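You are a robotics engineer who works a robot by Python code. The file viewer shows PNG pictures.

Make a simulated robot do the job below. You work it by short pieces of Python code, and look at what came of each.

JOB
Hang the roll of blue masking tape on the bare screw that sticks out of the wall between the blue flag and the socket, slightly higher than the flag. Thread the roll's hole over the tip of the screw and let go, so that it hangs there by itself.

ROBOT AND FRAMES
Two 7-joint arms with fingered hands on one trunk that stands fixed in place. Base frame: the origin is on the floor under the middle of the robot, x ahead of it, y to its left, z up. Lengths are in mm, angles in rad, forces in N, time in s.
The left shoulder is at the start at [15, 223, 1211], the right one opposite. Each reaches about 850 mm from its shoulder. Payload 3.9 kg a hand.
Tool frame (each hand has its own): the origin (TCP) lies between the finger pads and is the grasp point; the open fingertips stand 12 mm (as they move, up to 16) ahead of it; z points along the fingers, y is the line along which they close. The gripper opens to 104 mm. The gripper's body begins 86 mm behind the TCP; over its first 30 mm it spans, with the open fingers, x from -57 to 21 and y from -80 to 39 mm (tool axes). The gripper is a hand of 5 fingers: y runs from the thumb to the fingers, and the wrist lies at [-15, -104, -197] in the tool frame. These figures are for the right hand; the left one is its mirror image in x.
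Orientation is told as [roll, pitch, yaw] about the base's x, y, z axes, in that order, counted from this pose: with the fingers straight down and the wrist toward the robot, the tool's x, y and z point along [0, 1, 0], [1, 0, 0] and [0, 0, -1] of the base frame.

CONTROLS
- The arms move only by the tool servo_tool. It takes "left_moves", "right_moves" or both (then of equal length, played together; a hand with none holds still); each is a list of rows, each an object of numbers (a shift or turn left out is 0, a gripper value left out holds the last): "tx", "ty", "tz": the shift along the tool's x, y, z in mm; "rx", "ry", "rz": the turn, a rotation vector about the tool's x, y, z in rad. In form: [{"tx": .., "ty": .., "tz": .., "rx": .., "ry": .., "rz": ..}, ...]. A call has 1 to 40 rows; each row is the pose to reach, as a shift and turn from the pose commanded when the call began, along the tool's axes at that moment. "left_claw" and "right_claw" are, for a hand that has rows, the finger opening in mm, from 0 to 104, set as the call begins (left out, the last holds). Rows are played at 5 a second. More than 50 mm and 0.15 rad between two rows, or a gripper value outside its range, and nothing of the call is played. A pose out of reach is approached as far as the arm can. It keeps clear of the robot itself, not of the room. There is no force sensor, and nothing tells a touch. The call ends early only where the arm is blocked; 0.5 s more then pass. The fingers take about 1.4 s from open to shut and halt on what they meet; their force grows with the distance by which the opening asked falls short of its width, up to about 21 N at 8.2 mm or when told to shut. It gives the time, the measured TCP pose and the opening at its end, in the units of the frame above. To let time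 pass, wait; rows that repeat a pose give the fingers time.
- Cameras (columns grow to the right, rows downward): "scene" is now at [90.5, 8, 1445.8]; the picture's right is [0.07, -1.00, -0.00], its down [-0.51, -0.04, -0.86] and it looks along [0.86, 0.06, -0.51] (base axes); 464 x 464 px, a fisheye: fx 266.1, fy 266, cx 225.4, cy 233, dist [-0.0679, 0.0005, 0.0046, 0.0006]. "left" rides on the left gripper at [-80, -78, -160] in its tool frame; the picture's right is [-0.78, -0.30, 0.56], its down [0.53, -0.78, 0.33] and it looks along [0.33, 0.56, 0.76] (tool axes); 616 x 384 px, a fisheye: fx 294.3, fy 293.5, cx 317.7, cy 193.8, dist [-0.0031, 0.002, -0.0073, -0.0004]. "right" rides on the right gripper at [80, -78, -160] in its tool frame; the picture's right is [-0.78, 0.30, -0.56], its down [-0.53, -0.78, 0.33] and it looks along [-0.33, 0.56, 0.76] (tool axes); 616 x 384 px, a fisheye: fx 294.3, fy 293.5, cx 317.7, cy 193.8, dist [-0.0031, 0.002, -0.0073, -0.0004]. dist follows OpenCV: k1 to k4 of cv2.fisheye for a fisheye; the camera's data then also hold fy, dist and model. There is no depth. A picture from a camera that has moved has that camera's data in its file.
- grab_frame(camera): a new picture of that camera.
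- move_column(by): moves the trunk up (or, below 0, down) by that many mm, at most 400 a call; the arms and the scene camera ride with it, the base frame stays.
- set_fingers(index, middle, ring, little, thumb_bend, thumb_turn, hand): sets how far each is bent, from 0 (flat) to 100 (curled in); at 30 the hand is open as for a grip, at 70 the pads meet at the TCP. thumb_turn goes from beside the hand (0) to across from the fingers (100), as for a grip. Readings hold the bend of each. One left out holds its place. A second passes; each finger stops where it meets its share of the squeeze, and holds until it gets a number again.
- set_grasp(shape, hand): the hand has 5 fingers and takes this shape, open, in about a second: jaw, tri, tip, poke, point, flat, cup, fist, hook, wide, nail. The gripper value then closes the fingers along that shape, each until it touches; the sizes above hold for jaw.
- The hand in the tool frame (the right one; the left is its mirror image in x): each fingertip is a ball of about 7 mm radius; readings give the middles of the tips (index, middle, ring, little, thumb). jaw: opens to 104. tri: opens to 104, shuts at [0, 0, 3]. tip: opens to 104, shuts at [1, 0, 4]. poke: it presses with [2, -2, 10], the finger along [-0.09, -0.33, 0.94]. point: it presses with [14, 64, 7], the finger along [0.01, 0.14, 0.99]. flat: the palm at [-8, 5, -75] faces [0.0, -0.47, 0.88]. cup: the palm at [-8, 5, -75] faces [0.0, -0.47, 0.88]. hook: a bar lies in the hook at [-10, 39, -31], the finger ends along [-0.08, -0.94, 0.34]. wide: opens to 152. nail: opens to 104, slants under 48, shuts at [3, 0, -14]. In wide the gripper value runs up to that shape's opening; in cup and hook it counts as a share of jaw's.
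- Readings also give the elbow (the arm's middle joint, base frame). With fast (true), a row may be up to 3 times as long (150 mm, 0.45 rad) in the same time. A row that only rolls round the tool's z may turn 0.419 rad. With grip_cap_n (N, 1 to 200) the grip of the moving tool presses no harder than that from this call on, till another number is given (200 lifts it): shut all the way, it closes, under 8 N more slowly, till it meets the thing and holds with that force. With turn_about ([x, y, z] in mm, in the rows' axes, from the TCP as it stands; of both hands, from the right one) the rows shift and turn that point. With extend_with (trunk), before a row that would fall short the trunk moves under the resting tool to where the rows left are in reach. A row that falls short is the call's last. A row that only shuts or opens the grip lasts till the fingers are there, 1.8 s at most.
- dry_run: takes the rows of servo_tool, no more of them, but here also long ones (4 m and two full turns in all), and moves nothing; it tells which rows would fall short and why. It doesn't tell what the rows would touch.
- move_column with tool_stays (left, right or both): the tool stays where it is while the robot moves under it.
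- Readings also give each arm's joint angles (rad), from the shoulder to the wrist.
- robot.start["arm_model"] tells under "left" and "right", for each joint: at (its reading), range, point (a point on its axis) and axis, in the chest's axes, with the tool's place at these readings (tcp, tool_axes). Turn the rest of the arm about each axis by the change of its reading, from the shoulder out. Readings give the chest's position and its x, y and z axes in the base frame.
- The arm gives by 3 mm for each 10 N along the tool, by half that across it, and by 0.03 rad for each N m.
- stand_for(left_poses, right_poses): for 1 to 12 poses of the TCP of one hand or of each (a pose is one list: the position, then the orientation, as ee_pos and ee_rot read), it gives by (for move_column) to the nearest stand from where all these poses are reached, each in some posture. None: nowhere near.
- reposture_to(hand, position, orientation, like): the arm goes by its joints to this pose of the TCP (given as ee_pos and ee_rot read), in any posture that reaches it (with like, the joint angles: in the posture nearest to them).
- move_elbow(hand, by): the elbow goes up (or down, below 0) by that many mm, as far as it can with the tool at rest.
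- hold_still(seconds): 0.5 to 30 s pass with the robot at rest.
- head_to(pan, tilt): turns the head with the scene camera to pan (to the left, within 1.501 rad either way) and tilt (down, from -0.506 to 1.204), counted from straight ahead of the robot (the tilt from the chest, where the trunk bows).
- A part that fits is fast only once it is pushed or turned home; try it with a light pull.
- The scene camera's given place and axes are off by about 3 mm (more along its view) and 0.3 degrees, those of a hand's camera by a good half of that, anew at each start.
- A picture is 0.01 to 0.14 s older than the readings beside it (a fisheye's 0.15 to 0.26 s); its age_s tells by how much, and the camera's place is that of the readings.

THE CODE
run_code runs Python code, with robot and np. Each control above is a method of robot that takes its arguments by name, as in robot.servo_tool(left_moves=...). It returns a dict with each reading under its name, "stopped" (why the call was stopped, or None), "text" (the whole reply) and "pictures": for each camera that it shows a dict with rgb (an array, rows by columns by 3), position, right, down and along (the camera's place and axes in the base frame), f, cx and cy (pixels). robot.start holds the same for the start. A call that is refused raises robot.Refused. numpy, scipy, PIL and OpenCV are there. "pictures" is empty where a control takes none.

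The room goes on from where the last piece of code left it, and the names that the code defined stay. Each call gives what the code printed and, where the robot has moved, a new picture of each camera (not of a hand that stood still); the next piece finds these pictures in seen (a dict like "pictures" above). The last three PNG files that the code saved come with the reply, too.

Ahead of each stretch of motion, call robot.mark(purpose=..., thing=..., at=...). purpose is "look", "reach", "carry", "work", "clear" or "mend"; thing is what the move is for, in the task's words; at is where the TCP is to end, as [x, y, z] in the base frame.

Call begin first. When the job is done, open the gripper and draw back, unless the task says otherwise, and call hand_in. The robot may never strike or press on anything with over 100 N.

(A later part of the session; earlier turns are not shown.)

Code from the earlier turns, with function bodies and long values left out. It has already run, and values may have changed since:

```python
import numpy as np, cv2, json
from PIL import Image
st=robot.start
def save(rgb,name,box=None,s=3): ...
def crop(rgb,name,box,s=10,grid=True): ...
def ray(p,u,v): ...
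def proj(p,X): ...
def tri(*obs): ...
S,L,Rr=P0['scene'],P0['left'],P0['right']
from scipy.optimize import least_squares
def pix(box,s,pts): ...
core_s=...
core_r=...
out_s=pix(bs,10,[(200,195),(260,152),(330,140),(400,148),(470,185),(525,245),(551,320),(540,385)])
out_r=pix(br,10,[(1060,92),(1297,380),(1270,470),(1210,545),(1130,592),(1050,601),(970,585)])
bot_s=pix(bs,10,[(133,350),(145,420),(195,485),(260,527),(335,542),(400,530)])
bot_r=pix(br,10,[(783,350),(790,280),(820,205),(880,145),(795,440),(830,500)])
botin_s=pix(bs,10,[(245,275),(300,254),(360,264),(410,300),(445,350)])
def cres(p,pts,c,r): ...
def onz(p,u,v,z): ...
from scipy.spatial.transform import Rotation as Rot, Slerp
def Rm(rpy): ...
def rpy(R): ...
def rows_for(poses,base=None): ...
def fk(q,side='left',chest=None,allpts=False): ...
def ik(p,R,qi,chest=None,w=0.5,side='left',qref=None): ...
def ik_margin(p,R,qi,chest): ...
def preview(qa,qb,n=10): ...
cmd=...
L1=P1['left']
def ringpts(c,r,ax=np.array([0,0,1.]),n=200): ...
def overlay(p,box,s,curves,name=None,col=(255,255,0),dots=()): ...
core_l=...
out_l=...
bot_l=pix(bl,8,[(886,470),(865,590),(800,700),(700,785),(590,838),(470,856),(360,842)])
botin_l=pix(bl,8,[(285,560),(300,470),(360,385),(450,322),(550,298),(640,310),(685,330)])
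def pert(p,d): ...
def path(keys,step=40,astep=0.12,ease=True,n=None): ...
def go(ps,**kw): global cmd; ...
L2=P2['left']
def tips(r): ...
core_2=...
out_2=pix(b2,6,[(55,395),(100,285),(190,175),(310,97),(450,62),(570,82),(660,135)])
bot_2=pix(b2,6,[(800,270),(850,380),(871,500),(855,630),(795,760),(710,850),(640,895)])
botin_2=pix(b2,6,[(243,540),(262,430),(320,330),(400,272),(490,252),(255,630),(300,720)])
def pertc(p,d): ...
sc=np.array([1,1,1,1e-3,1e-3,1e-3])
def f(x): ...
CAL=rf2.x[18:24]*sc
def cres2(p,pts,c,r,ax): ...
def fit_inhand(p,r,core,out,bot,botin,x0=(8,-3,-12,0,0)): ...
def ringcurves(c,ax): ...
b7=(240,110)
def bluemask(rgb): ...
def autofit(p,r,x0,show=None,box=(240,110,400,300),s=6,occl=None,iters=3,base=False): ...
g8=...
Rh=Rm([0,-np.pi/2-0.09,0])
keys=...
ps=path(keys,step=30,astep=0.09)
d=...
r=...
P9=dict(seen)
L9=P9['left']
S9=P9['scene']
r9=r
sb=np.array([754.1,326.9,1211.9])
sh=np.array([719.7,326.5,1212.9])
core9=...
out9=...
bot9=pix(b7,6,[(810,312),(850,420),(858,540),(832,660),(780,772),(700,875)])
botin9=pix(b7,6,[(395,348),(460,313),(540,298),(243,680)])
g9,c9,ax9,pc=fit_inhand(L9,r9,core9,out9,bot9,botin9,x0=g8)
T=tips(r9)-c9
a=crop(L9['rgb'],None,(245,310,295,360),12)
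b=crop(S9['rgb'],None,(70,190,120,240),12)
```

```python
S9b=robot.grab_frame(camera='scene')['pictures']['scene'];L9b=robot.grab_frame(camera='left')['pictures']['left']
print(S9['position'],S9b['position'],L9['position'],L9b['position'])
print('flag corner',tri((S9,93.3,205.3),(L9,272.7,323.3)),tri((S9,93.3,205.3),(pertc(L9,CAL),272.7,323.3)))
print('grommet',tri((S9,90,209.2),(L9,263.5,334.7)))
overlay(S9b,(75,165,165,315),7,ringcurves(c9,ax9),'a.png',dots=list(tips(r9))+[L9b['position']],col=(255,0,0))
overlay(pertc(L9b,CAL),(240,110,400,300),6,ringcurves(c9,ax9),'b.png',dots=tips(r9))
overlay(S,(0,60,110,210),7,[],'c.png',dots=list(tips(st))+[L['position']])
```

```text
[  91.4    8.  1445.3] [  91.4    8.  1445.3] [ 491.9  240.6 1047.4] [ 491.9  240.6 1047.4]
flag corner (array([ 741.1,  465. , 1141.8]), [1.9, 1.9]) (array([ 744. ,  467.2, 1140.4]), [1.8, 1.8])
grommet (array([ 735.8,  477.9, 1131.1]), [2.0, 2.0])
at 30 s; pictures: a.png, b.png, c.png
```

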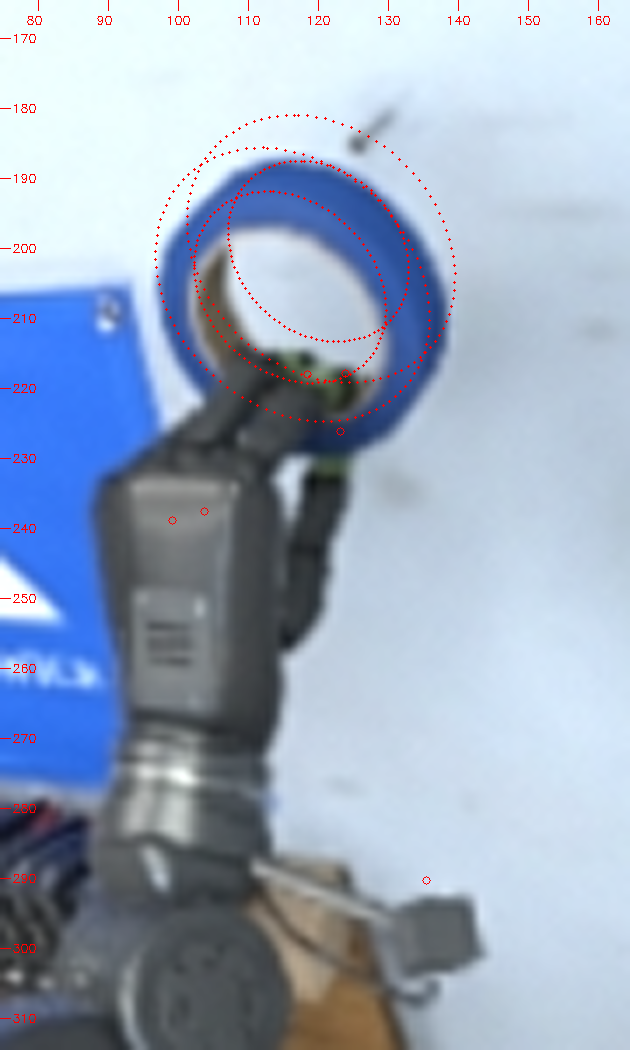

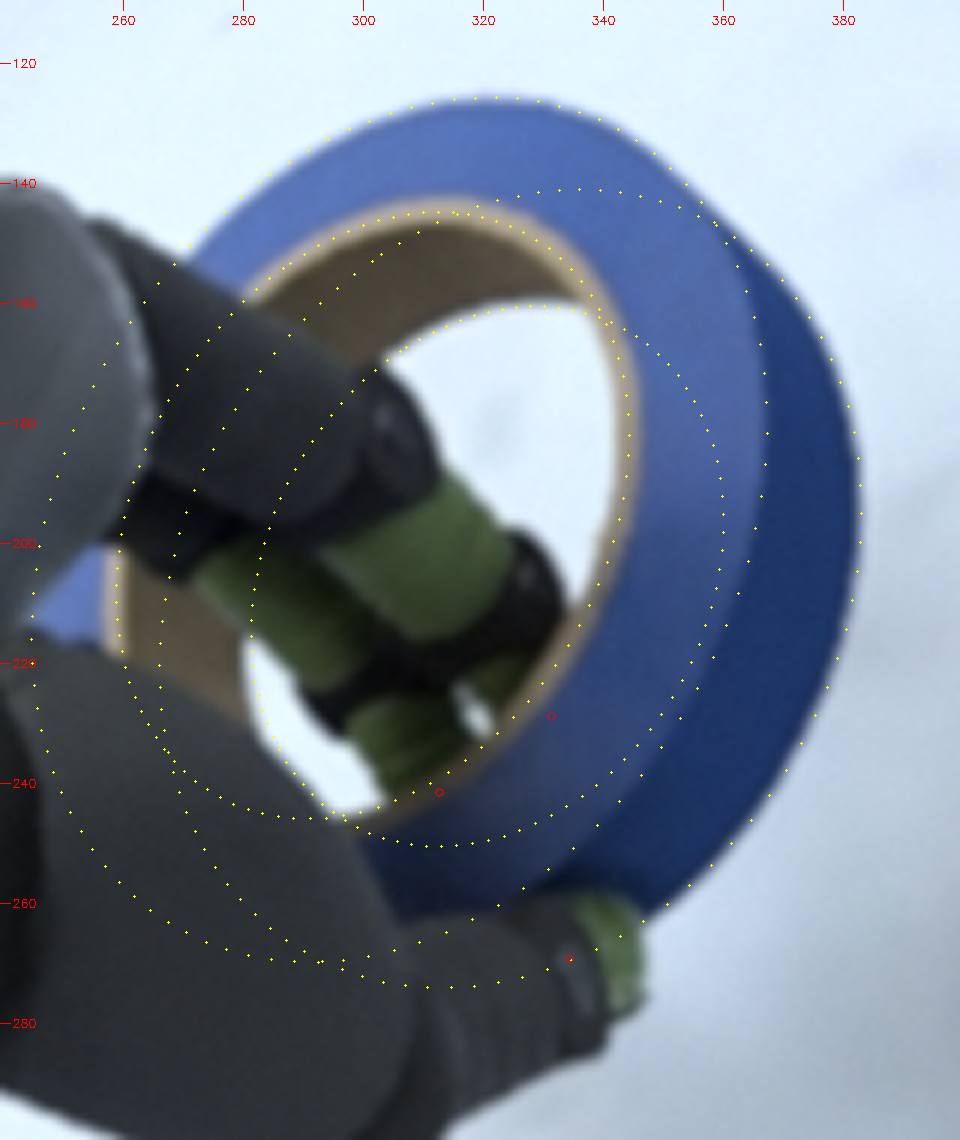

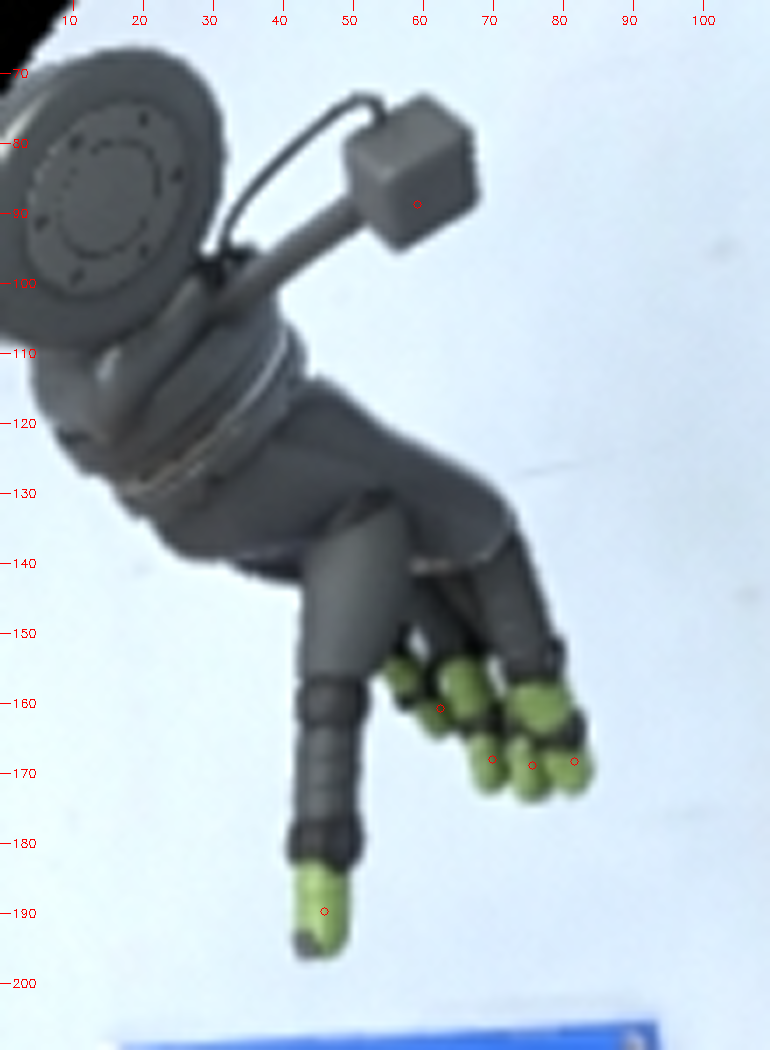

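```python
bs9=(85,165)
core_s9=pix(bs9,12,[(207,530),(222,455),(275,402),(345,390),(420,408),(485,462),(528,535),(541,600),(530,665),(490,708),(230,625)])
out_s9=pix(bs9,12,[(150,490),(165,420),(160,560),(190,630),(222,678),(450,778),(520,762)])
bot_s9=pix(bs9,12,[(310,283),(380,270),(460,283),(540,340),(605,425),(640,510),(645,570)])
botin_s9=pix(bs9,12,[(272,440),(272,510),(295,570)])
TT=np.linspace(0,2*np.pi,361)[:-1]
def cr(p,pts,c,r,ax):
    ax=ax/np.linalg.norm(ax);u=np.cross(ax,[0.3,0.9,0.1]);u/=np.linalg.norm(u);v=np.cross(ax,u)
    uv=proj(p,c+r*(np.outer(np.cos(TT),u)+np.outer(np.sin(TT),v)));pts=np.array(pts);cc=uv.mean(0)
    i=np.linalg.norm(uv[None]-pts[:,None],axis=2).argmin(1)
    tg=uv[(i+1)%360]-uv[i-1];tg/=np.linalg.norm(tg,axis=1)[:,None];n=np.stack([tg[:,1],-tg[:,0]],1)
    n*=np.sign(((uv[i]-cc)*n).sum(1))[:,None]
    return ((pts-uv[i])*n).sum(1)   # + = outside
pts_obs={'sb':[('S',130,181.5),('L',316.7,93.3),('S9',130.2,181.0)],'sh':[('S',125.5,185.3),('L',323.6,106.2),('S9',125.5,185.1)],
 'g1':[('S',264,218.2),('R',271,131.7),('L',516,20)],'g2':[('S',264.6,205.8),('R',281.7,120.4),('L',513.4,3.3)],
 'BL':[('S',250.8,227),('R',251.3,126.5),('L',503,38.5)],'BR':[('S',276,228),('R',280,148.5),('L',527.5,23.5)],
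 'TL':[('S',252.3,188.3),('R',279,91)],'TR':[('S',279,189.5),('R',313.3,116.7)],
 'fTR':[('S9',93.3,205.3),('L9',272.7,323.3)],'fBR':[('S',113.6,279.2),('R',77.2,79.7),('L',354.2,214.7)]}
cams=dict(S=S,S9=S9,R=Rr,L=L,L1=L1,L2=L2,L9=L9)
names=list(pts_obs);X0=np.array([tri(*[(cams[c],u,v) for c,u,v in pts_obs[n]])[0] for n in names])
tipS=np.array([(81.3,169.8),(75.5,170.3),(69.7,169.3)]);T0=tips(st)[:3]
def unpack(x):
    d={};i=0
    def take(n):
        nonlocal i;v=x[i:i+n];i+=n;return v
    d['cs']=take(6);d['cr']=take(6);d['cl']=take(6)
    for k in ('S9','L','L1','L2','L9'): d['e'+k]=take(6)
    d['ring0']=take(3);d['dim']=take(3);d['ring9']=take(3);d['ax9']=take(2);d['bias']=take(3);d['X']=take(3*len(names)).reshape(-1,3)
    C=dict(S=pertc(S,d['cs']*sc),S9=pertc(S9,(d['cs']+d['eS9'])*sc),R=pertc(Rr,d['cr']*sc))
    for k in ('L','L1','L2','L9'): C[k]=pertc(cams[k],(d['cl']+d['e'+k])*sc)
    return d,C
def fb(x,armsig=1.0):
    d,C=unpack(x);rc,ro,h=d['dim'];res=[]
    c=d['ring0'];ax=np.array([0,0,-1.]);cb=c+ax*h;bd,bw,t=d['bias']
    for k,(co,ou,bo,bi) in dict(S=(core_s,out_s,bot_s,botin_s),R=(core_r,out_r,bot_r,None),L1=(core_l,out_l,bot_l,botin_l),L2=(core_2,out_2,bot_2,botin_2)).items():
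        res+=[cr(C[k],co,c,rc,ax)/.5,(cr(C[k],ou,c,ro,ax)-bd)/.5,(cr(C[k],bo,cb,ro,ax)-bd)/.5]
        if bi: res.append((cr(C[k],bi,cb,rc-t,ax)+bd)/.5)
    c=d['ring9'];ax=np.array([1,*d['ax9']]);ax=ax/np.linalg.norm(ax);cb=c+ax*h
    for k,(co,ou,bo,bi) in dict(S9=(core_s9,out_s9,bot_s9,botin_s9),L9=(core9,out9,bot9,botin9)).items():
        res+=[cr(C[k],co,c,rc,ax)/.5,(cr(C[k],ou,c,ro,ax)-bw)/.5,(cr(C[k],bo,cb,ro,ax)-bw)/.5,(cr(C[k],bi,cb,rc-t,ax)+bw)/.5]
    for n,X in zip(names,d['X']):
        for k,u,v in pts_obs[n]: res.append((proj(C[k],X)[0]-[u,v])/.5)
    res.append((proj(C['S'],T0)-tipS).ravel()/1.0)
    res+=[d['cs']/[2,2,3.5,4,4,4],d['cr']/[1.3,1.3,2,2.5,2.5,2.5],d['cl']/[1.3,1.3,2,2.5,2.5,2.5],d['eS9']/[.5,.5,.5,1,1,1]]
    for k in ('L','L1','L2','L9'): res.append(d['e'+k]/(np.array([1,1,1,2.5,2.5,2.5])*armsig))
    res.append([bd/0.5,bw/0.5,(t-1.5)/0.4])
    return np.concatenate([np.ravel(a) for a in res])
x0=np.r_[np.zeros(48),445,-296,921,40,57,26.5,640,325,1180,0,0.09,0,0,1.5,X0.ravel()]
for armsig in (1.0,2.5):
    sol=least_squares(fb,x0,args=(armsig,),x_scale='jac',max_nfev=25)
    d,C=unpack(sol.x);print('armsig',armsig,'cost',2*sol.cost,len(sol.fun))
    for k,v in d.items():
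        if k!='X': print(k,v)
    for n,X in zip(names,d['X']): print(n,X)
    print('ring9 in tool',Rm(r9['left_ee_rot']).T@(d['ring9']-r9['left_ee_pos']),'screw base - ring',d['X'][0]-d['ring9'],'head - ring',d['X'][1]-d['ring9'])
```

```text
armsig 1.0 cost 135.428520604303 310
cs [-0.49 -2.13 -0.09  2.48  0.59  0.84]
cr [ 1.64  0.42 -0.58  0.19  2.49 -0.06]
cl [-0.19  0.88 -2.25 -2.51 -1.02 -0.45]
eS9 [-0.02 -0.16  0.09  0.41  0.03  0.16]
eL [-0.09 -0.6   0.24  1.67  0.36 -2.32]
eL1 [ 0.43  0.35  1.26 -2.35  1.06  0.72]
eL2 [-0.05  0.57 -1.12 -1.26 -1.96  1.02]
eL9 [-0.39  0.2  -0.95 -0.57 -0.48  0.12]
ring0 [ 443.54 -293.83  925.37]
dim [39.84 56.42 24.95]
ring9 [ 632.17  323.59 1179.78]
ax9 [-0.02  0.06]
bias [ 0.48 -0.45  1.51]
sb [ 751.06  325.58 1216.75]
sh [ 716.57  325.36 1217.52]
g1 [ 740.54  -51.15 1114.38]
g2 [ 741.54  -51.69 1152.49]
BL [ 750.51  -17.53 1080.81]
BR [ 746.24  -87.27 1082.71]
TL [ 745.01  -16.69 1199.67]
TR [ 744.8   -86.24 1199.66]
fTR [ 749.29  472.45 1142.1 ]
fBR [747.58 470.19 841.7 ]
ring9 in tool [ 2.76 42.28 -9.8 ] screw base - ring [118.89   1.99  36.97] head - ring [84.4   1.77 37.74]
armsig 2.5 cost 121.91638708662107 310
cs [-0.63 -1.78  0.65  2.33 -0.08  1.33]
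cr [ 1.25  0.09 -0.21  0.66  2.    0.33]
cl [-0.07  0.58 -0.92 -1.4  -0.6  -0.  ]
eS9 [-0.05 -0.07  0.06  0.2  -0.06  0.05]
eL [ 0.07 -0.46  1.55  0.51  0.59 -4.31]
eL1 [ 0.07  1.02  1.59 -4.62  2.13  0.58]
eL2 [ 0.84  1.72 -1.29 -3.25 -5.73  3.29]
eL9 [-1.23 -0.13 -3.27 -1.41 -0.77  0.41]
ring0 [ 443.97 -293.12  924.39]
dim [39.78 56.31 24.9 ]
ring9 [ 630.68  323.31 1179.73]
ax9 [-0.02  0.07]
bias [ 0.48 -0.44  1.49]
sb [ 750.2   325.71 1216.42]
sh [ 715.89  325.47 1217.19]
g1 [ 742.17  -50.6  1112.85]
g2 [ 743.26  -51.17 1150.92]
BL [ 751.94  -16.87 1079.44]
BR [ 747.92  -86.8  1081.12]
TL [ 746.44  -16.12 1198.45]
TR [ 746.23  -85.84 1198.4 ]
fTR [ 747.6   472.09 1142.17]
fBR [746.89 469.5  843.13]
ring9 in tool [  2.48  42.37 -11.28] screw base - ring [119.52   2.4   36.69] head - ring [85.21  2.16 37.46]
at 30 s; pictures: none, as the robot has not moved
```

```python
R9=Rm(r9['left_ee_rot']);p9=np.array(r9['left_ee_pos'])
RC,RO,HH=39.8,56.4,25.0
gt=R9.T@(np.array([631.5,323.5,1179.8])-p9);at=R9.T@np.array([1,-0.02,0.065]);at/=np.linalg.norm(at)
ax_now=cmd[1]@at
Rf=Rot.from_rotvec(np.cross(ax_now,[1,0,0])).as_matrix()@cmd[1]
print(gt,at,Rf@at,Rf)
def tcp_for(c): return np.array(c,float)-Rf@gt-np.array([0.5,0,0.5])
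keys=[tuple(cmd),(tcp_for([672,325.5,1194]),Rf),(tcp_for([719,325.5,1194]),Rf)]
ps=path(keys,step=12)
for p,R in ps: print(p,p+R@gt)
robot.mark(purpose="carry",thing="roll of blue masking tape",at=tcp_for([723,325.5,1181]).round().tolist())
r=go(ps)
```

```text
[  2.66  42.36 -10.46] [-0.02 -0.02  1.  ] [ 1. -0.  0.] [[-0.02 -0.02  1.  ]
 [ 1.   -0.    0.02]
 [ 0.    1.    0.02]]
[ 649.84  321.4  1140.56] [ 635.97  324.03 1181.94]
[ 656.86  321.96 1144.11] [ 643.52  324.53 1185.66]
[ 665.59  322.55 1147.86] [ 652.89  325.06 1189.62]
[ 675.54  323.   1150.68] [ 663.56  325.44 1192.65]
[ 686.2   323.11 1151.37] [ 674.76  325.5  1193.5 ]
[ 697.02  323.11 1151.37] [ 685.58  325.5  1193.5 ]
[ 707.43  323.11 1151.37] [ 695.98  325.5  1193.5 ]
[ 716.8   323.11 1151.37] [ 705.36  325.5  1193.5 ]
[ 724.53  323.11 1151.37] [ 713.08  325.5  1193.5 ]
[ 729.94  323.11 1151.37] [ 718.5  325.5 1193.5]
stopped None
time_s 32.7
left_ee_pos [730.1, 323.1, 1152.8]
left_ee_rot [3.074, -1.548, -3.05]
left_finger_gap 9.9
left_bend [70.0, 70.0, 100.0, 100.0, 62.0, 100.0]
left_fingertips [[-8.6, 9.2, 3.5], [7.9, 8.5, 3.3], [24.1, -4.5, -66.3], [36.0, -5.5, -71.5], [0.6, -16.7, 3.6]]
left_joint angles [0.951, 0.648, -0.906, 1.121, -1.738, -0.747, 2.646]
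left_elbow [238.5, 408.7, 1058.0]
chest position [-23.1, -0.1, 1209.5]
["left joints allow a turn about the tool's z of: [2.269, -5.411]"] cmd [ 729.94  323.11 1151.37] [ 3.11 -1.55 -3.09]
at 33 s; pictures: scene, left
```

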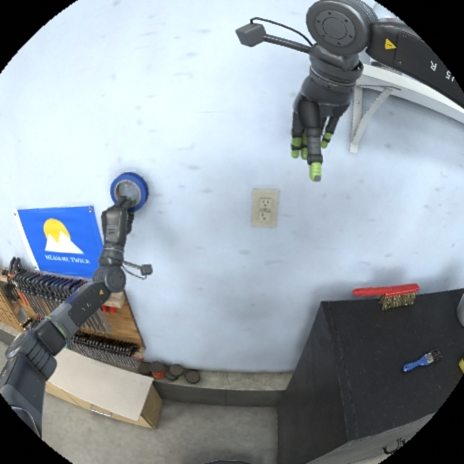

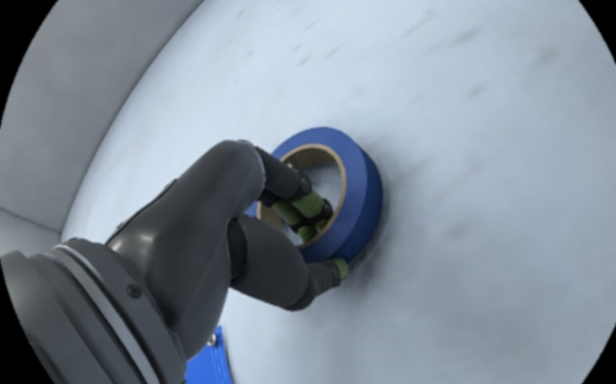

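```python
P10=dict(seen);L10=P10['left'];S10=P10['scene'];r10=r
CAL=d['cl']*sc; CALL=(d['cl']+d['eL9'])*sc; CALS=(d['cs']+d['eS9'])*sc
sb,sh=d['X'][0],d['X'][1]
R10=Rm(r10['left_ee_rot']);c10=np.array(r10['left_ee_pos'])+R10@(R9.T@(d['ring9']-p9));ax10=R10@at
print(c10,ax10)
overlay(pertc(L10,CALL),(240,110,400,300),6,ringcurves(c10,ax10),'b.png',dots=[sb,sh])
a=overlay(pertc(S10,CALS),(100,160,160,220),12,ringcurves(c10,ax10),None,dots=[sb,sh],col=(255,0,0))
b=crop(S10['rgb'],None,(100,160,160,220),12)
Image.fromarray(np.hstack([a,b])).save('a.png')
c=crop(np.clip(np.asarray(L10['rgb']).astype(float)*1.8,0,255),'c.png',(270,135,350,215),12)
```

```text
[ 717.8   325.22 1194.9 ] [1. 0. 0.]
at 33 s; pictures: b.png, a.png, c.png
```

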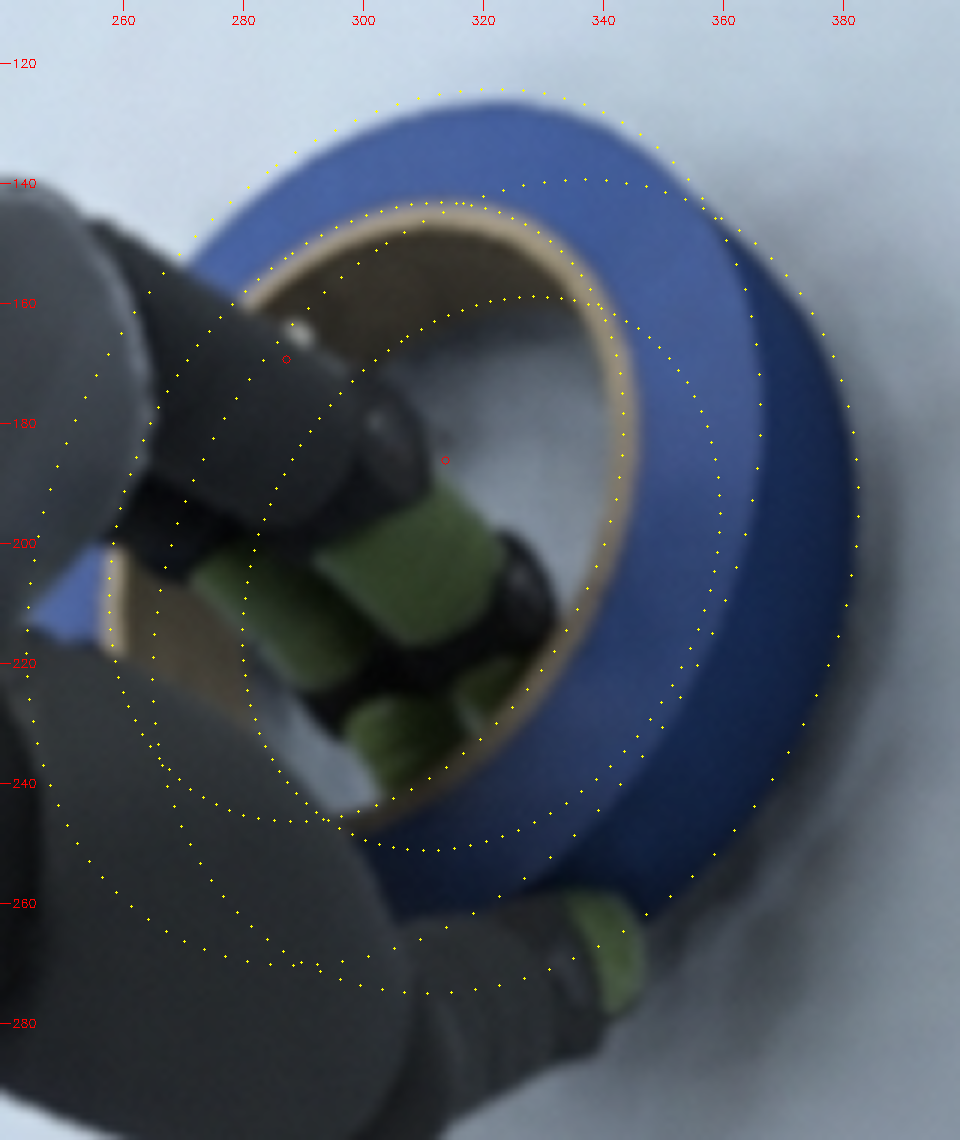

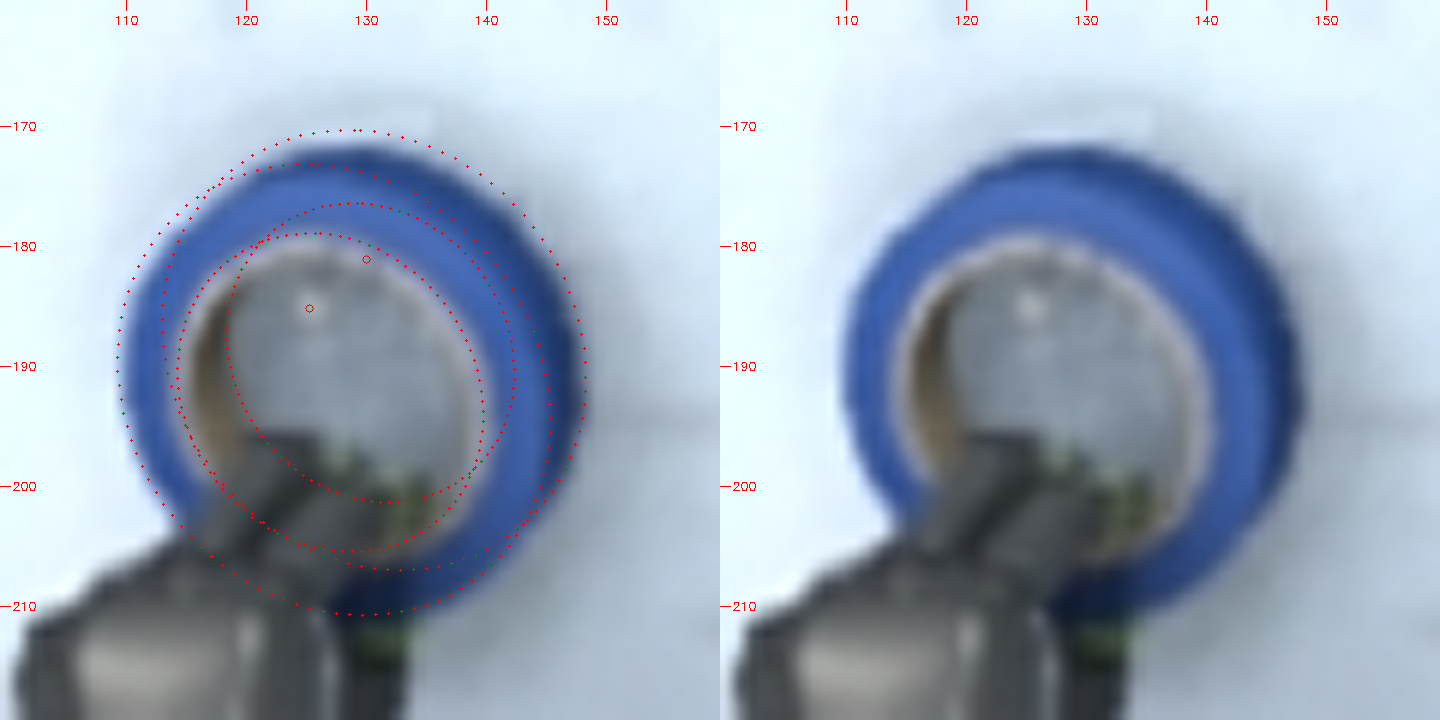

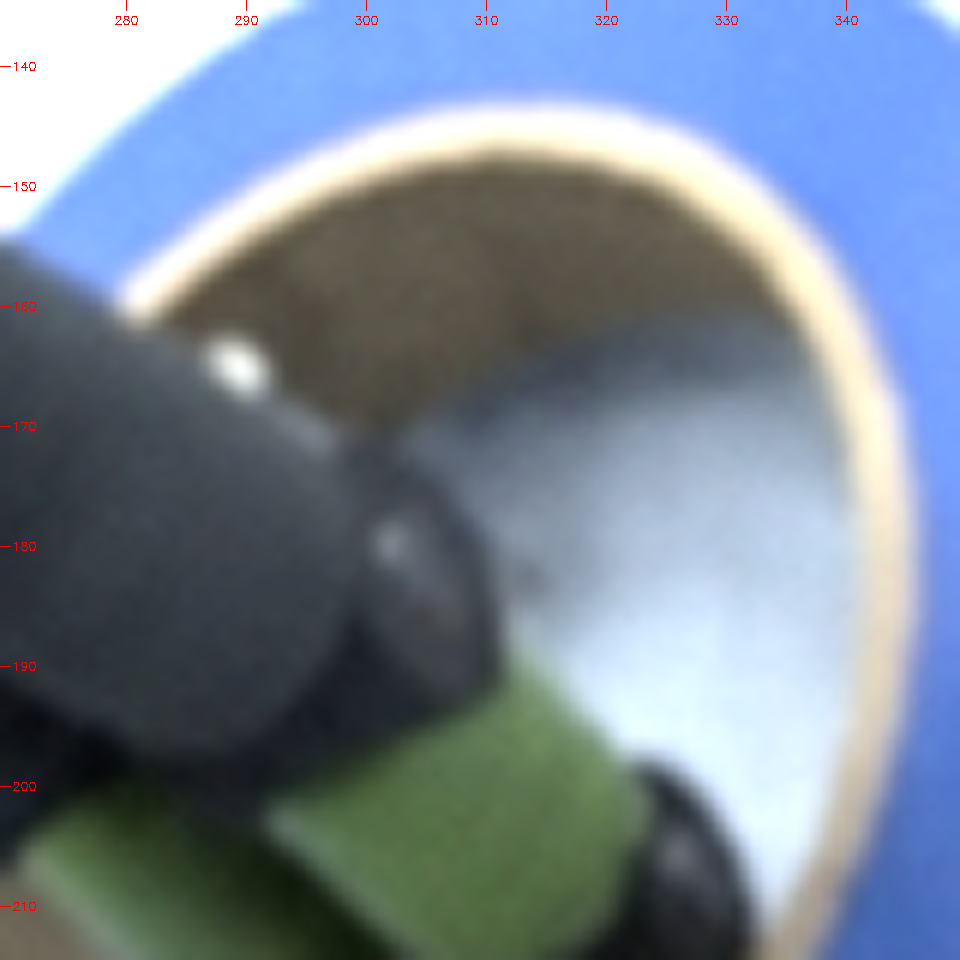

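```python
core10=pix(b7,6,[(262,297),(345,242),(440,215),(520,226),(583,278),(618,362),(624,470),(598,580),(546,680),(468,762),(370,820),(112,620)])
out10=pix(b7,6,[(195,256),(290,172),(390,120),(500,101),(600,124),(670,172),(760,400),(752,520),(710,650)])
bot10=pix(b7,6,[(808,314),(847,420),(855,540),(829,660),(777,772),(697,875)])
botin10=pix((270,135),12,[(480,390),(580,345),(700,315)])
bs10=(100,160)
core_s10=pix(bs10,12,[(183,370),(200,305),(250,257),(315,243),(380,260),(440,305),(475,365),(485,430),(470,500),(430,550),(195,450)])
out_s10=pix(bs10,12,[(122,360),(135,290),(130,440),(165,510),(400,622)])
bot_s10=pix(bs10,12,[(290,155),(360,146),(440,166),(510,220),(560,290),(583,380),(572,460)])
botin_s10=pix(bs10,12,[(228,340),(230,400)])
n0=len(sol.x)
def fb2(x):
    base=fb(x[:n0],1.7);d,C=unpack(x[:n0]);e=x[n0:]
    cl=pertc(L10,(d['cl']+d['eL9']+e[:6])*sc);cs=pertc(S10,(d['cs']+d['eS9']+e[6:12])*sc)
    c=e[12:15];ax=np.array([1,e[15],e[16]]);ax/=np.linalg.norm(ax);rc,ro,h=d['dim'];bd,bw,t=d['bias'];cb=c+ax*h
    res=[base]
    for cam,(co,ou,bo,bi) in ((cs,(core_s10,out_s10,bot_s10,botin_s10)),(cl,(core10,out10,bot10,botin10))):
        res+=[cr(cam,co,c,rc,ax)/.5,(cr(cam,ou,c,ro,ax)-bw)/.5,(cr(cam,bo,cb,ro,ax)-bw)/.6,(cr(cam,bi,cb,rc-t,ax))/.8]
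    res+=[(proj(cl,d['X'][1])[0]-[288.3,166.5])/1.0,(proj(cl,d['X'][0])[0]-[313.7,182.7])/1.0,(proj(cs,d['X'][1])[0]-[125.5,185.0])/.5]
    res+=[e[:6]/[1,1,1,3,3,3],e[6:12]/[.5,.5,.5,1,1,1]]
    return np.concatenate([np.ravel(a) for a in res])
sol2=least_squares(fb2,np.r_[sol.x,np.zeros(12),c10,0,0],x_scale='jac',max_nfev=20)
d2,C2=unpack(sol2.x[:n0]);e=sol2.x[n0:]
print(2*sol2.cost,len(sol2.fun),d2['dim'],e)
cov=np.linalg.inv(sol2.jac.T@sol2.jac)
iX=n0-3*len(names)
for k,nm in ((0,'base'),(1,'head')):
    A=np.zeros((3,len(sol2.x)));A[:,iX+3*k:iX+3*k+3]=np.eye(3);A[:,n0+12:n0+15]=-np.eye(3)
    print(nm,d2['X'][k],'rel to near-face centre',d2['X'][k]-e[12:15],'sigma',np.sqrt(np.diag(A@cov@A.T)))
```

```text
151.65508746837565 383 [39.89 56.43 24.61] [  -0.04    0.41   -0.92   -1.04   -0.45   -0.04   -0.18   -0.11   -0.02    0.34   -0.51    0.06  719.03  326.37 1192.56    0.01   -0.01]
base [ 749.78  325.18 1217.48] rel to near-face centre [30.75 -1.2  24.92] sigma [1.24 0.8  0.88]
head [ 716.28  325.05 1217.85] rel to near-face centre [-2.74 -1.32 25.29] sigma [1.05 0.72 0.8 ]
at 33 s; pictures: none, as the robot has not moved
```

```python
p0=cmd[0].copy()
r=go([(p0+np.array(dd),Rf) for dd in ((2,-0.6,-1),(3.7,-1.2,-4),(4,-1.2,-8),(4,-1.2,-11.3))])
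```

```text
stopped None
time_s 33.9
left_ee_pos [733.7, 322.3, 1139.5]
left_ee_rot [3.053, -1.55, -3.032]
left_finger_gap 9.5
left_bend [69.0, 70.0, 100.0, 100.0, 62.0, 100.0]
left_fingertips [[-9.3, 9.3, 4.3], [9.6, 7.0, 3.7], [24.1, -4.5, -66.3], [36.0, -5.5, -71.5], [0.6, -16.7, 3.6]]
left_joint angles [0.955, 0.627, -0.925, 1.073, -1.765, -0.771, 2.681]
left_elbow [246.1, 403.2, 1059.5]
chest position [-23.3, 0.0, 1209.5]
["left joints allow a turn about the tool's z of: [2.443, -5.411]"] cmd [ 733.94  321.91 1140.07] [ 3.11 -1.55 -3.09]
at 34 s; pictures: scene, left
```

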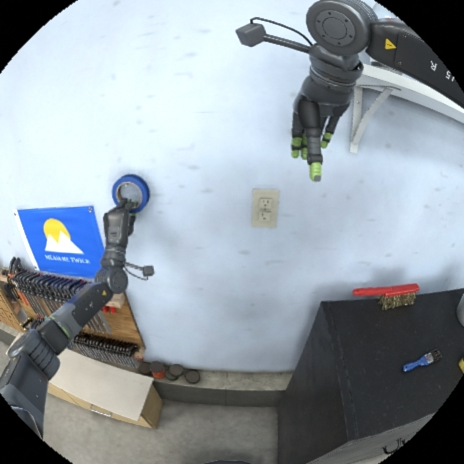

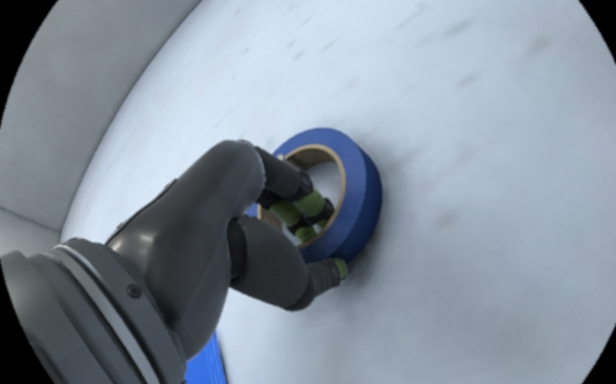

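```python
P11=dict(seen);L11=P11['left'];S11=P11['scene'];r11=r
crop(np.clip(np.asarray(L11['rgb']).astype(float)*1.6,0,255),'c.png',(260,120,350,210),11)
crop(S11['rgb'],'a.png',(100,160,160,220),14)
```

```text
at 34 s; pictures: c.png, a.png
```

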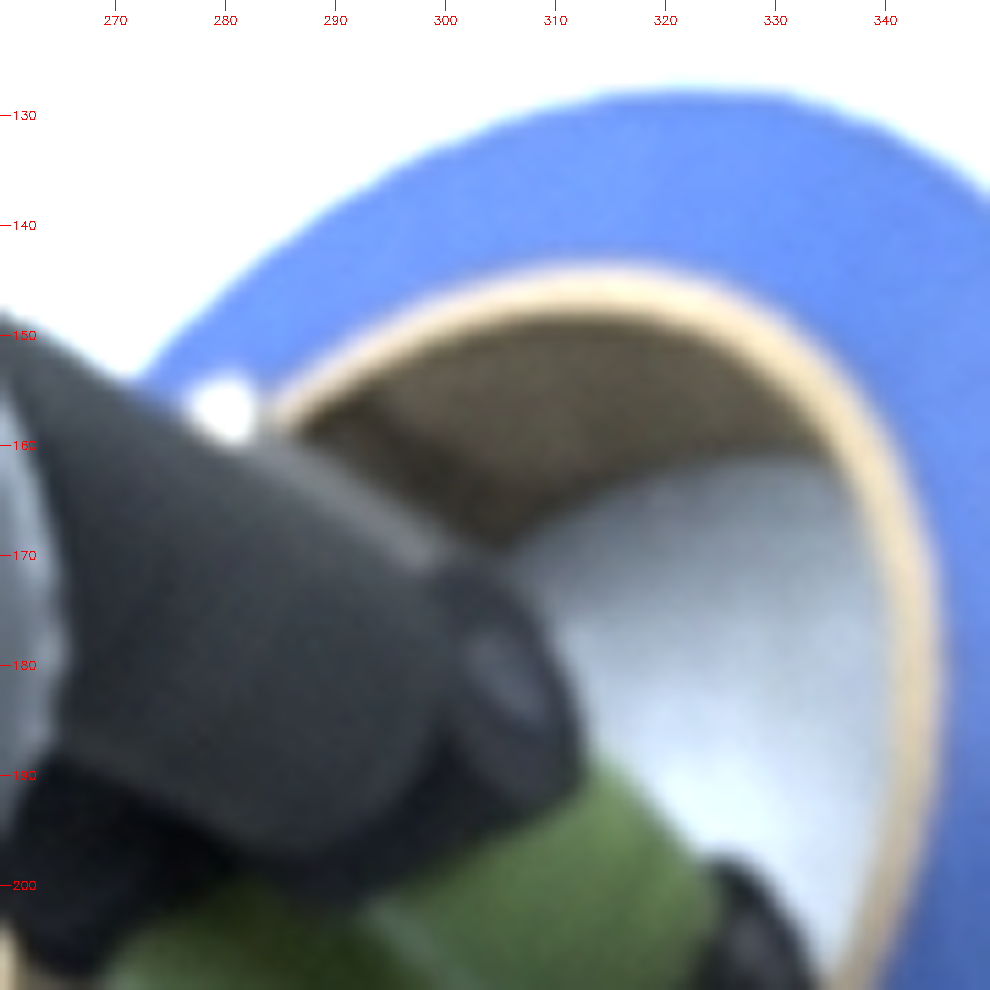

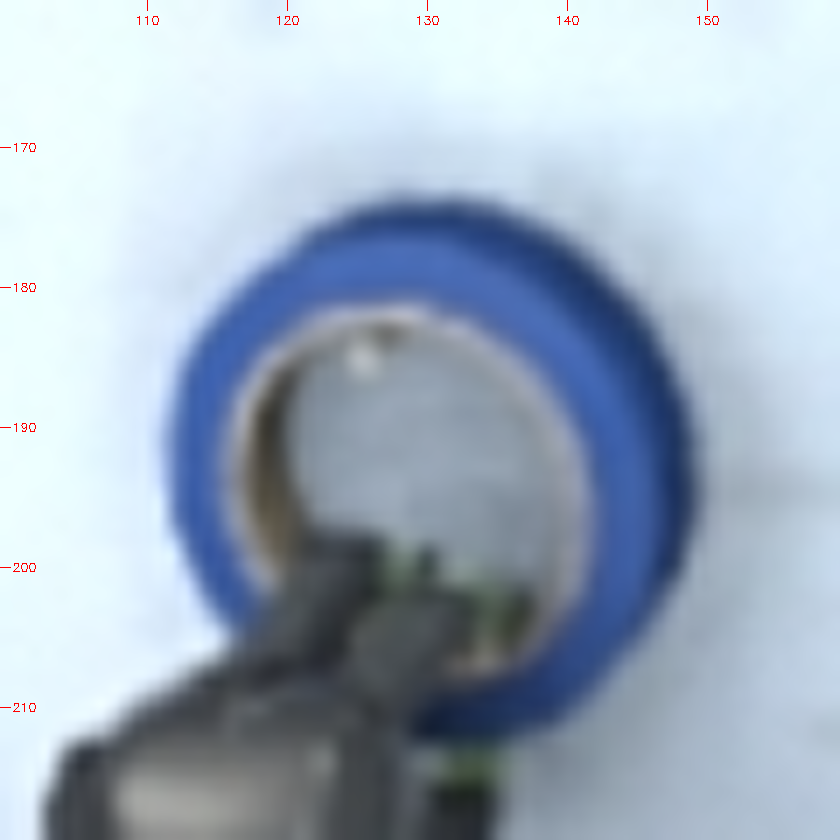

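```python
p0=cmd[0].copy()
robot.mark(purpose="clear",thing="roll of blue masking tape",at=[600,322,1125])
r=go([(p0+np.array([0,0,-1.5]),Rf)]*3,left_claw=40)
```

```text
stopped None
time_s 35.0
left_ee_pos [735.9, 321.1, 1137.9]
left_ee_rot [3.039, -1.551, -3.014]
left_finger_gap 36.3
left_bend [55.0, 56.0, 99.0, 100.0, 55.0, 100.0]
left_fingertips [[-8.9, 27.2, 4.2], [8.8, 25.2, 2.7], [24.8, -6.6, -61.1], [37.7, -6.4, -66.6], [0.1, -28.6, 2.8]]
left_joint angles [0.955, 0.625, -0.929, 1.066, -1.768, -0.775, 2.686]
left_elbow [243.5, 402.3, 1054.3]
chest position [-23.3, -0.1, 1209.5]
["left joints allow a turn about the tool's z of: [2.443, -5.411]"] cmd [ 733.94  321.91 1138.57] [ 3.11 -1.55 -3.09]
at 35 s; pictures: scene, left
```

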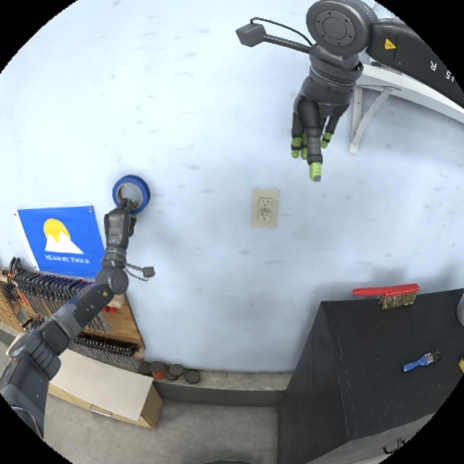

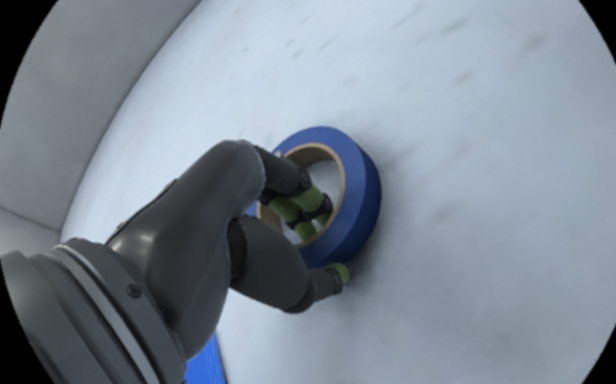

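```python
L12=robot.grab_frame(camera='left')['pictures']['left'];S12=robot.grab_frame(camera='scene')['pictures']['scene']
crop(np.clip(np.asarray(L12['rgb']).astype(float)*1.3,0,255),'c.png',(240,110,400,310),5)
crop(S12['rgb'],'a.png',(100,160,160,230),12)
```

```text
at 35 s; pictures: c.png, a.png
```

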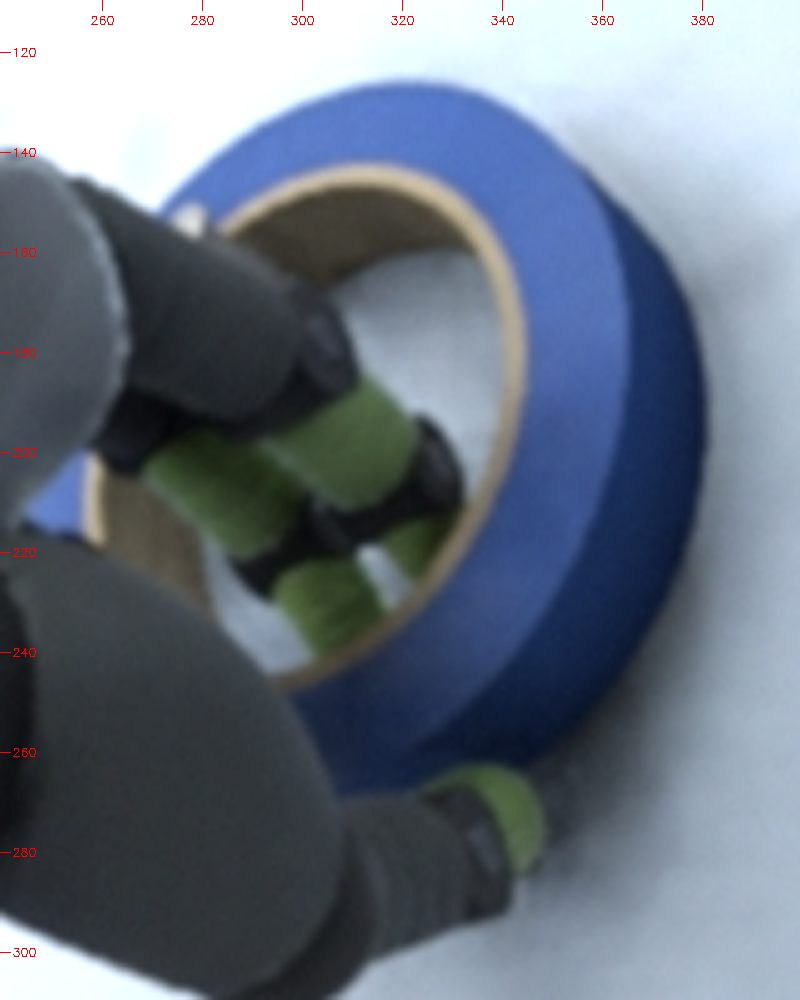

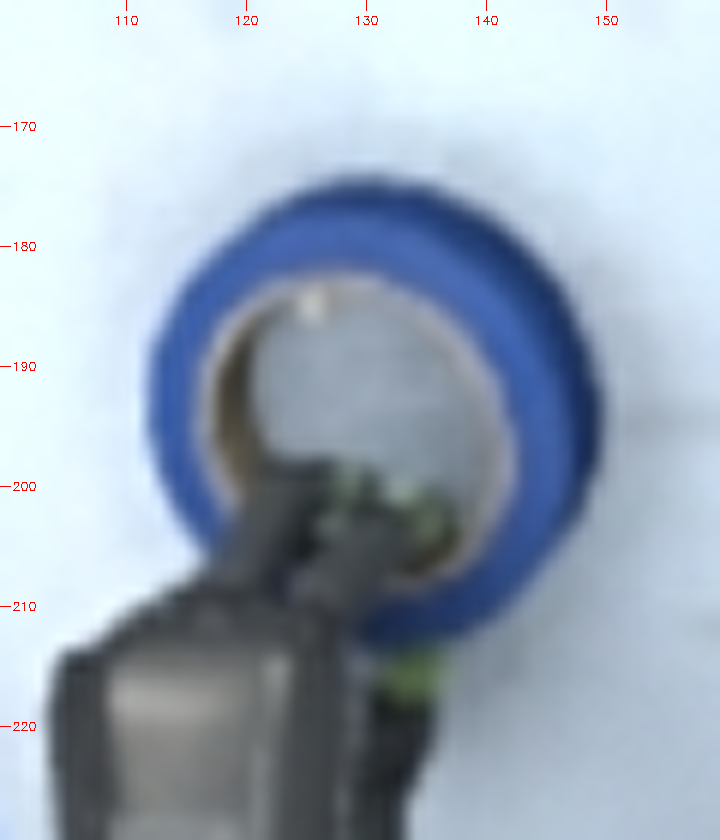

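```python
p0=cmd[0].copy()
robot.mark(purpose="clear",thing="roll of blue masking tape",at=(p0+[-150,0,-30]).round().tolist())
r=go([(p0+np.array([-dx,0,0]),Rf) for dx in (4,13,28,48)])
r=go([(p0+np.array(dd),Rf) for dd in ((-68,0,-3),(-92,0,-9),(-116,0,-17),(-137,0,-25),(-150,0,-30))],left_claw=104)
```

```text
stopped None
time_s 36.4
left_ee_pos [686.3, 321.7, 1139.1]
left_ee_rot [3.058, -1.551, -3.033]
left_finger_gap 40.9
left_bend [54.0, 55.0, 95.0, 96.0, 54.0, 100.0]
left_fingertips [[-8.9, 27.2, 4.2], [9.0, 27.1, 4.9], [25.3, -6.9, -56.2], [36.1, -8.4, -62.0], [-0.4, -28.2, 2.4]]
left_joint angles [0.827, 0.749, -0.881, 1.34, -1.635, -0.792, 2.515]
left_elbow [203.9, 433.3, 1047.5]
chest position [-24.2, 0.6, 1210.5]
["left joints allow a turn about the tool's z of: [2.269, -5.411]"] cmd [ 685.94  321.91 1138.57] [ 3.11 -1.55 -3.09]
stopped None
time_s 37.9
left_ee_pos [582.5, 320.9, 1108.6]
left_ee_rot [3.057, -1.549, -3.033]
left_finger_gap 97.8
left_bend [30.0, 30.0, 95.0, 96.0, 34.0, 98.0]
left_fingertips [[-9.2, 58.4, 3.0], [9.2, 58.3, 3.8], [25.3, -6.9, -56.2], [36.1, -8.4, -62.0], [0.7, -59.6, 1.6]]
left_joint angles [0.532, 0.948, -0.817, 1.724, -1.553, -0.948, 2.372]
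left_elbow [130.7, 478.3, 1041.7]
chest position [-24.5, 0.6, 1210.5]
["left joints allow a turn about the tool's z of: [1.745, -4.363]"] cmd [ 583.94  321.91 1108.57] [ 3.11 -1.55 -3.09]
at 38 s; pictures: scene, left
```

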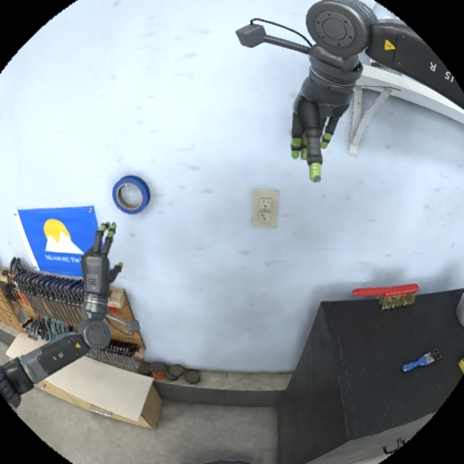

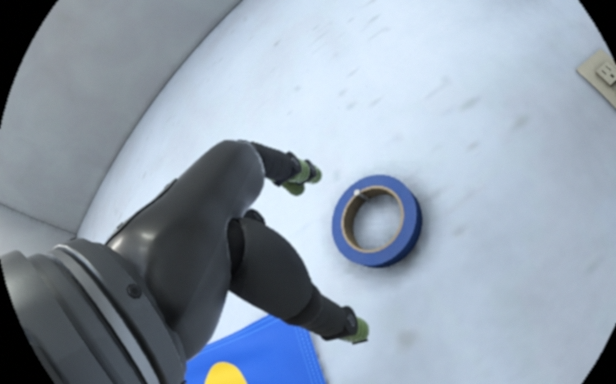

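```python
La=seen['left'];Lf=robot.grab_frame(camera='left')['pictures']['left'];Sf=robot.grab_frame(camera='scene')['pictures']['scene']
Image.fromarray(np.hstack([crop(La['rgb'],None,(320,160,440,280),6),crop(Lf['rgb'],None,(320,160,440,280),6)])).save('a.png')
Image.fromarray(np.hstack([crop(S['rgb'],None,(304,260,464,420),4),crop(Sf['rgb'],None,(304,260,464,420),4)])).save('b.png')
```

```text
at 40 s; pictures: a.png, b.png
```

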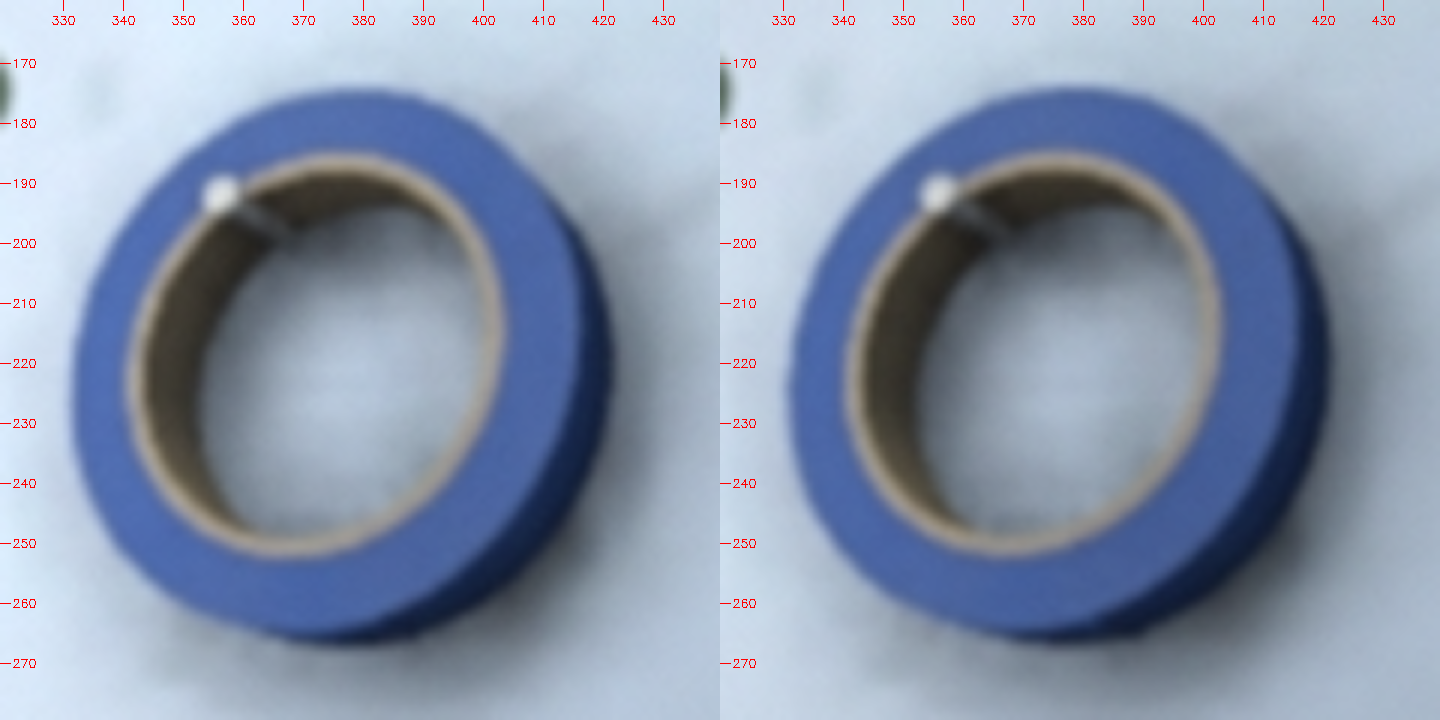

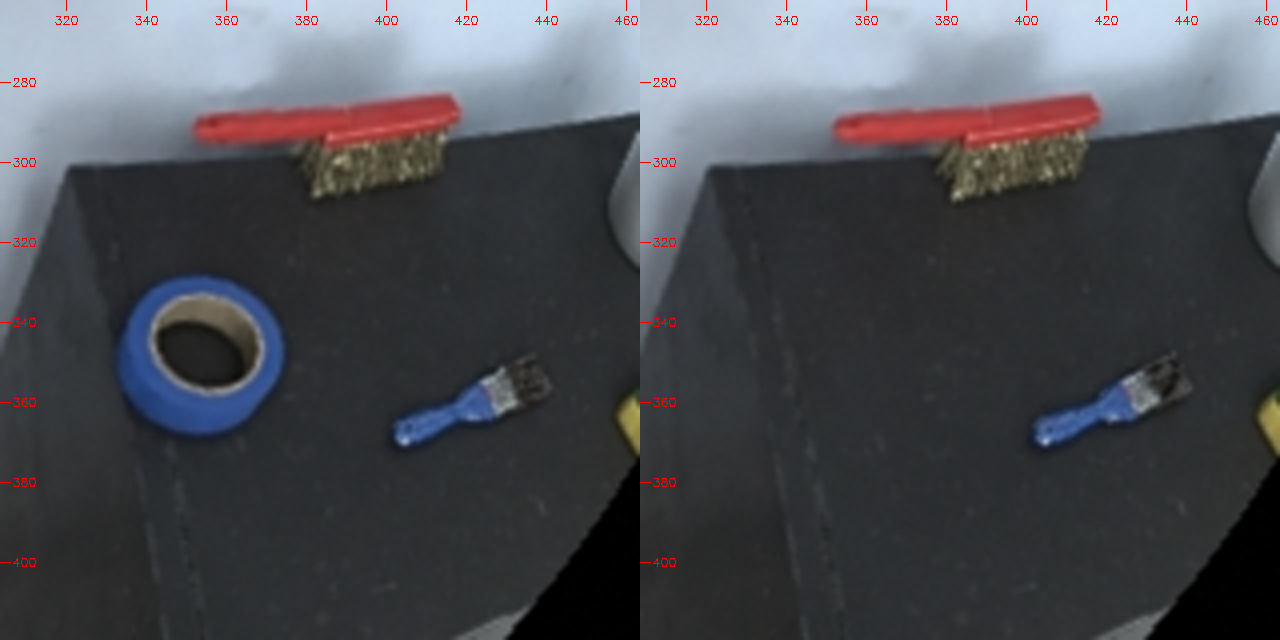

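Request:
hand_in()

```text
Handed in.
```

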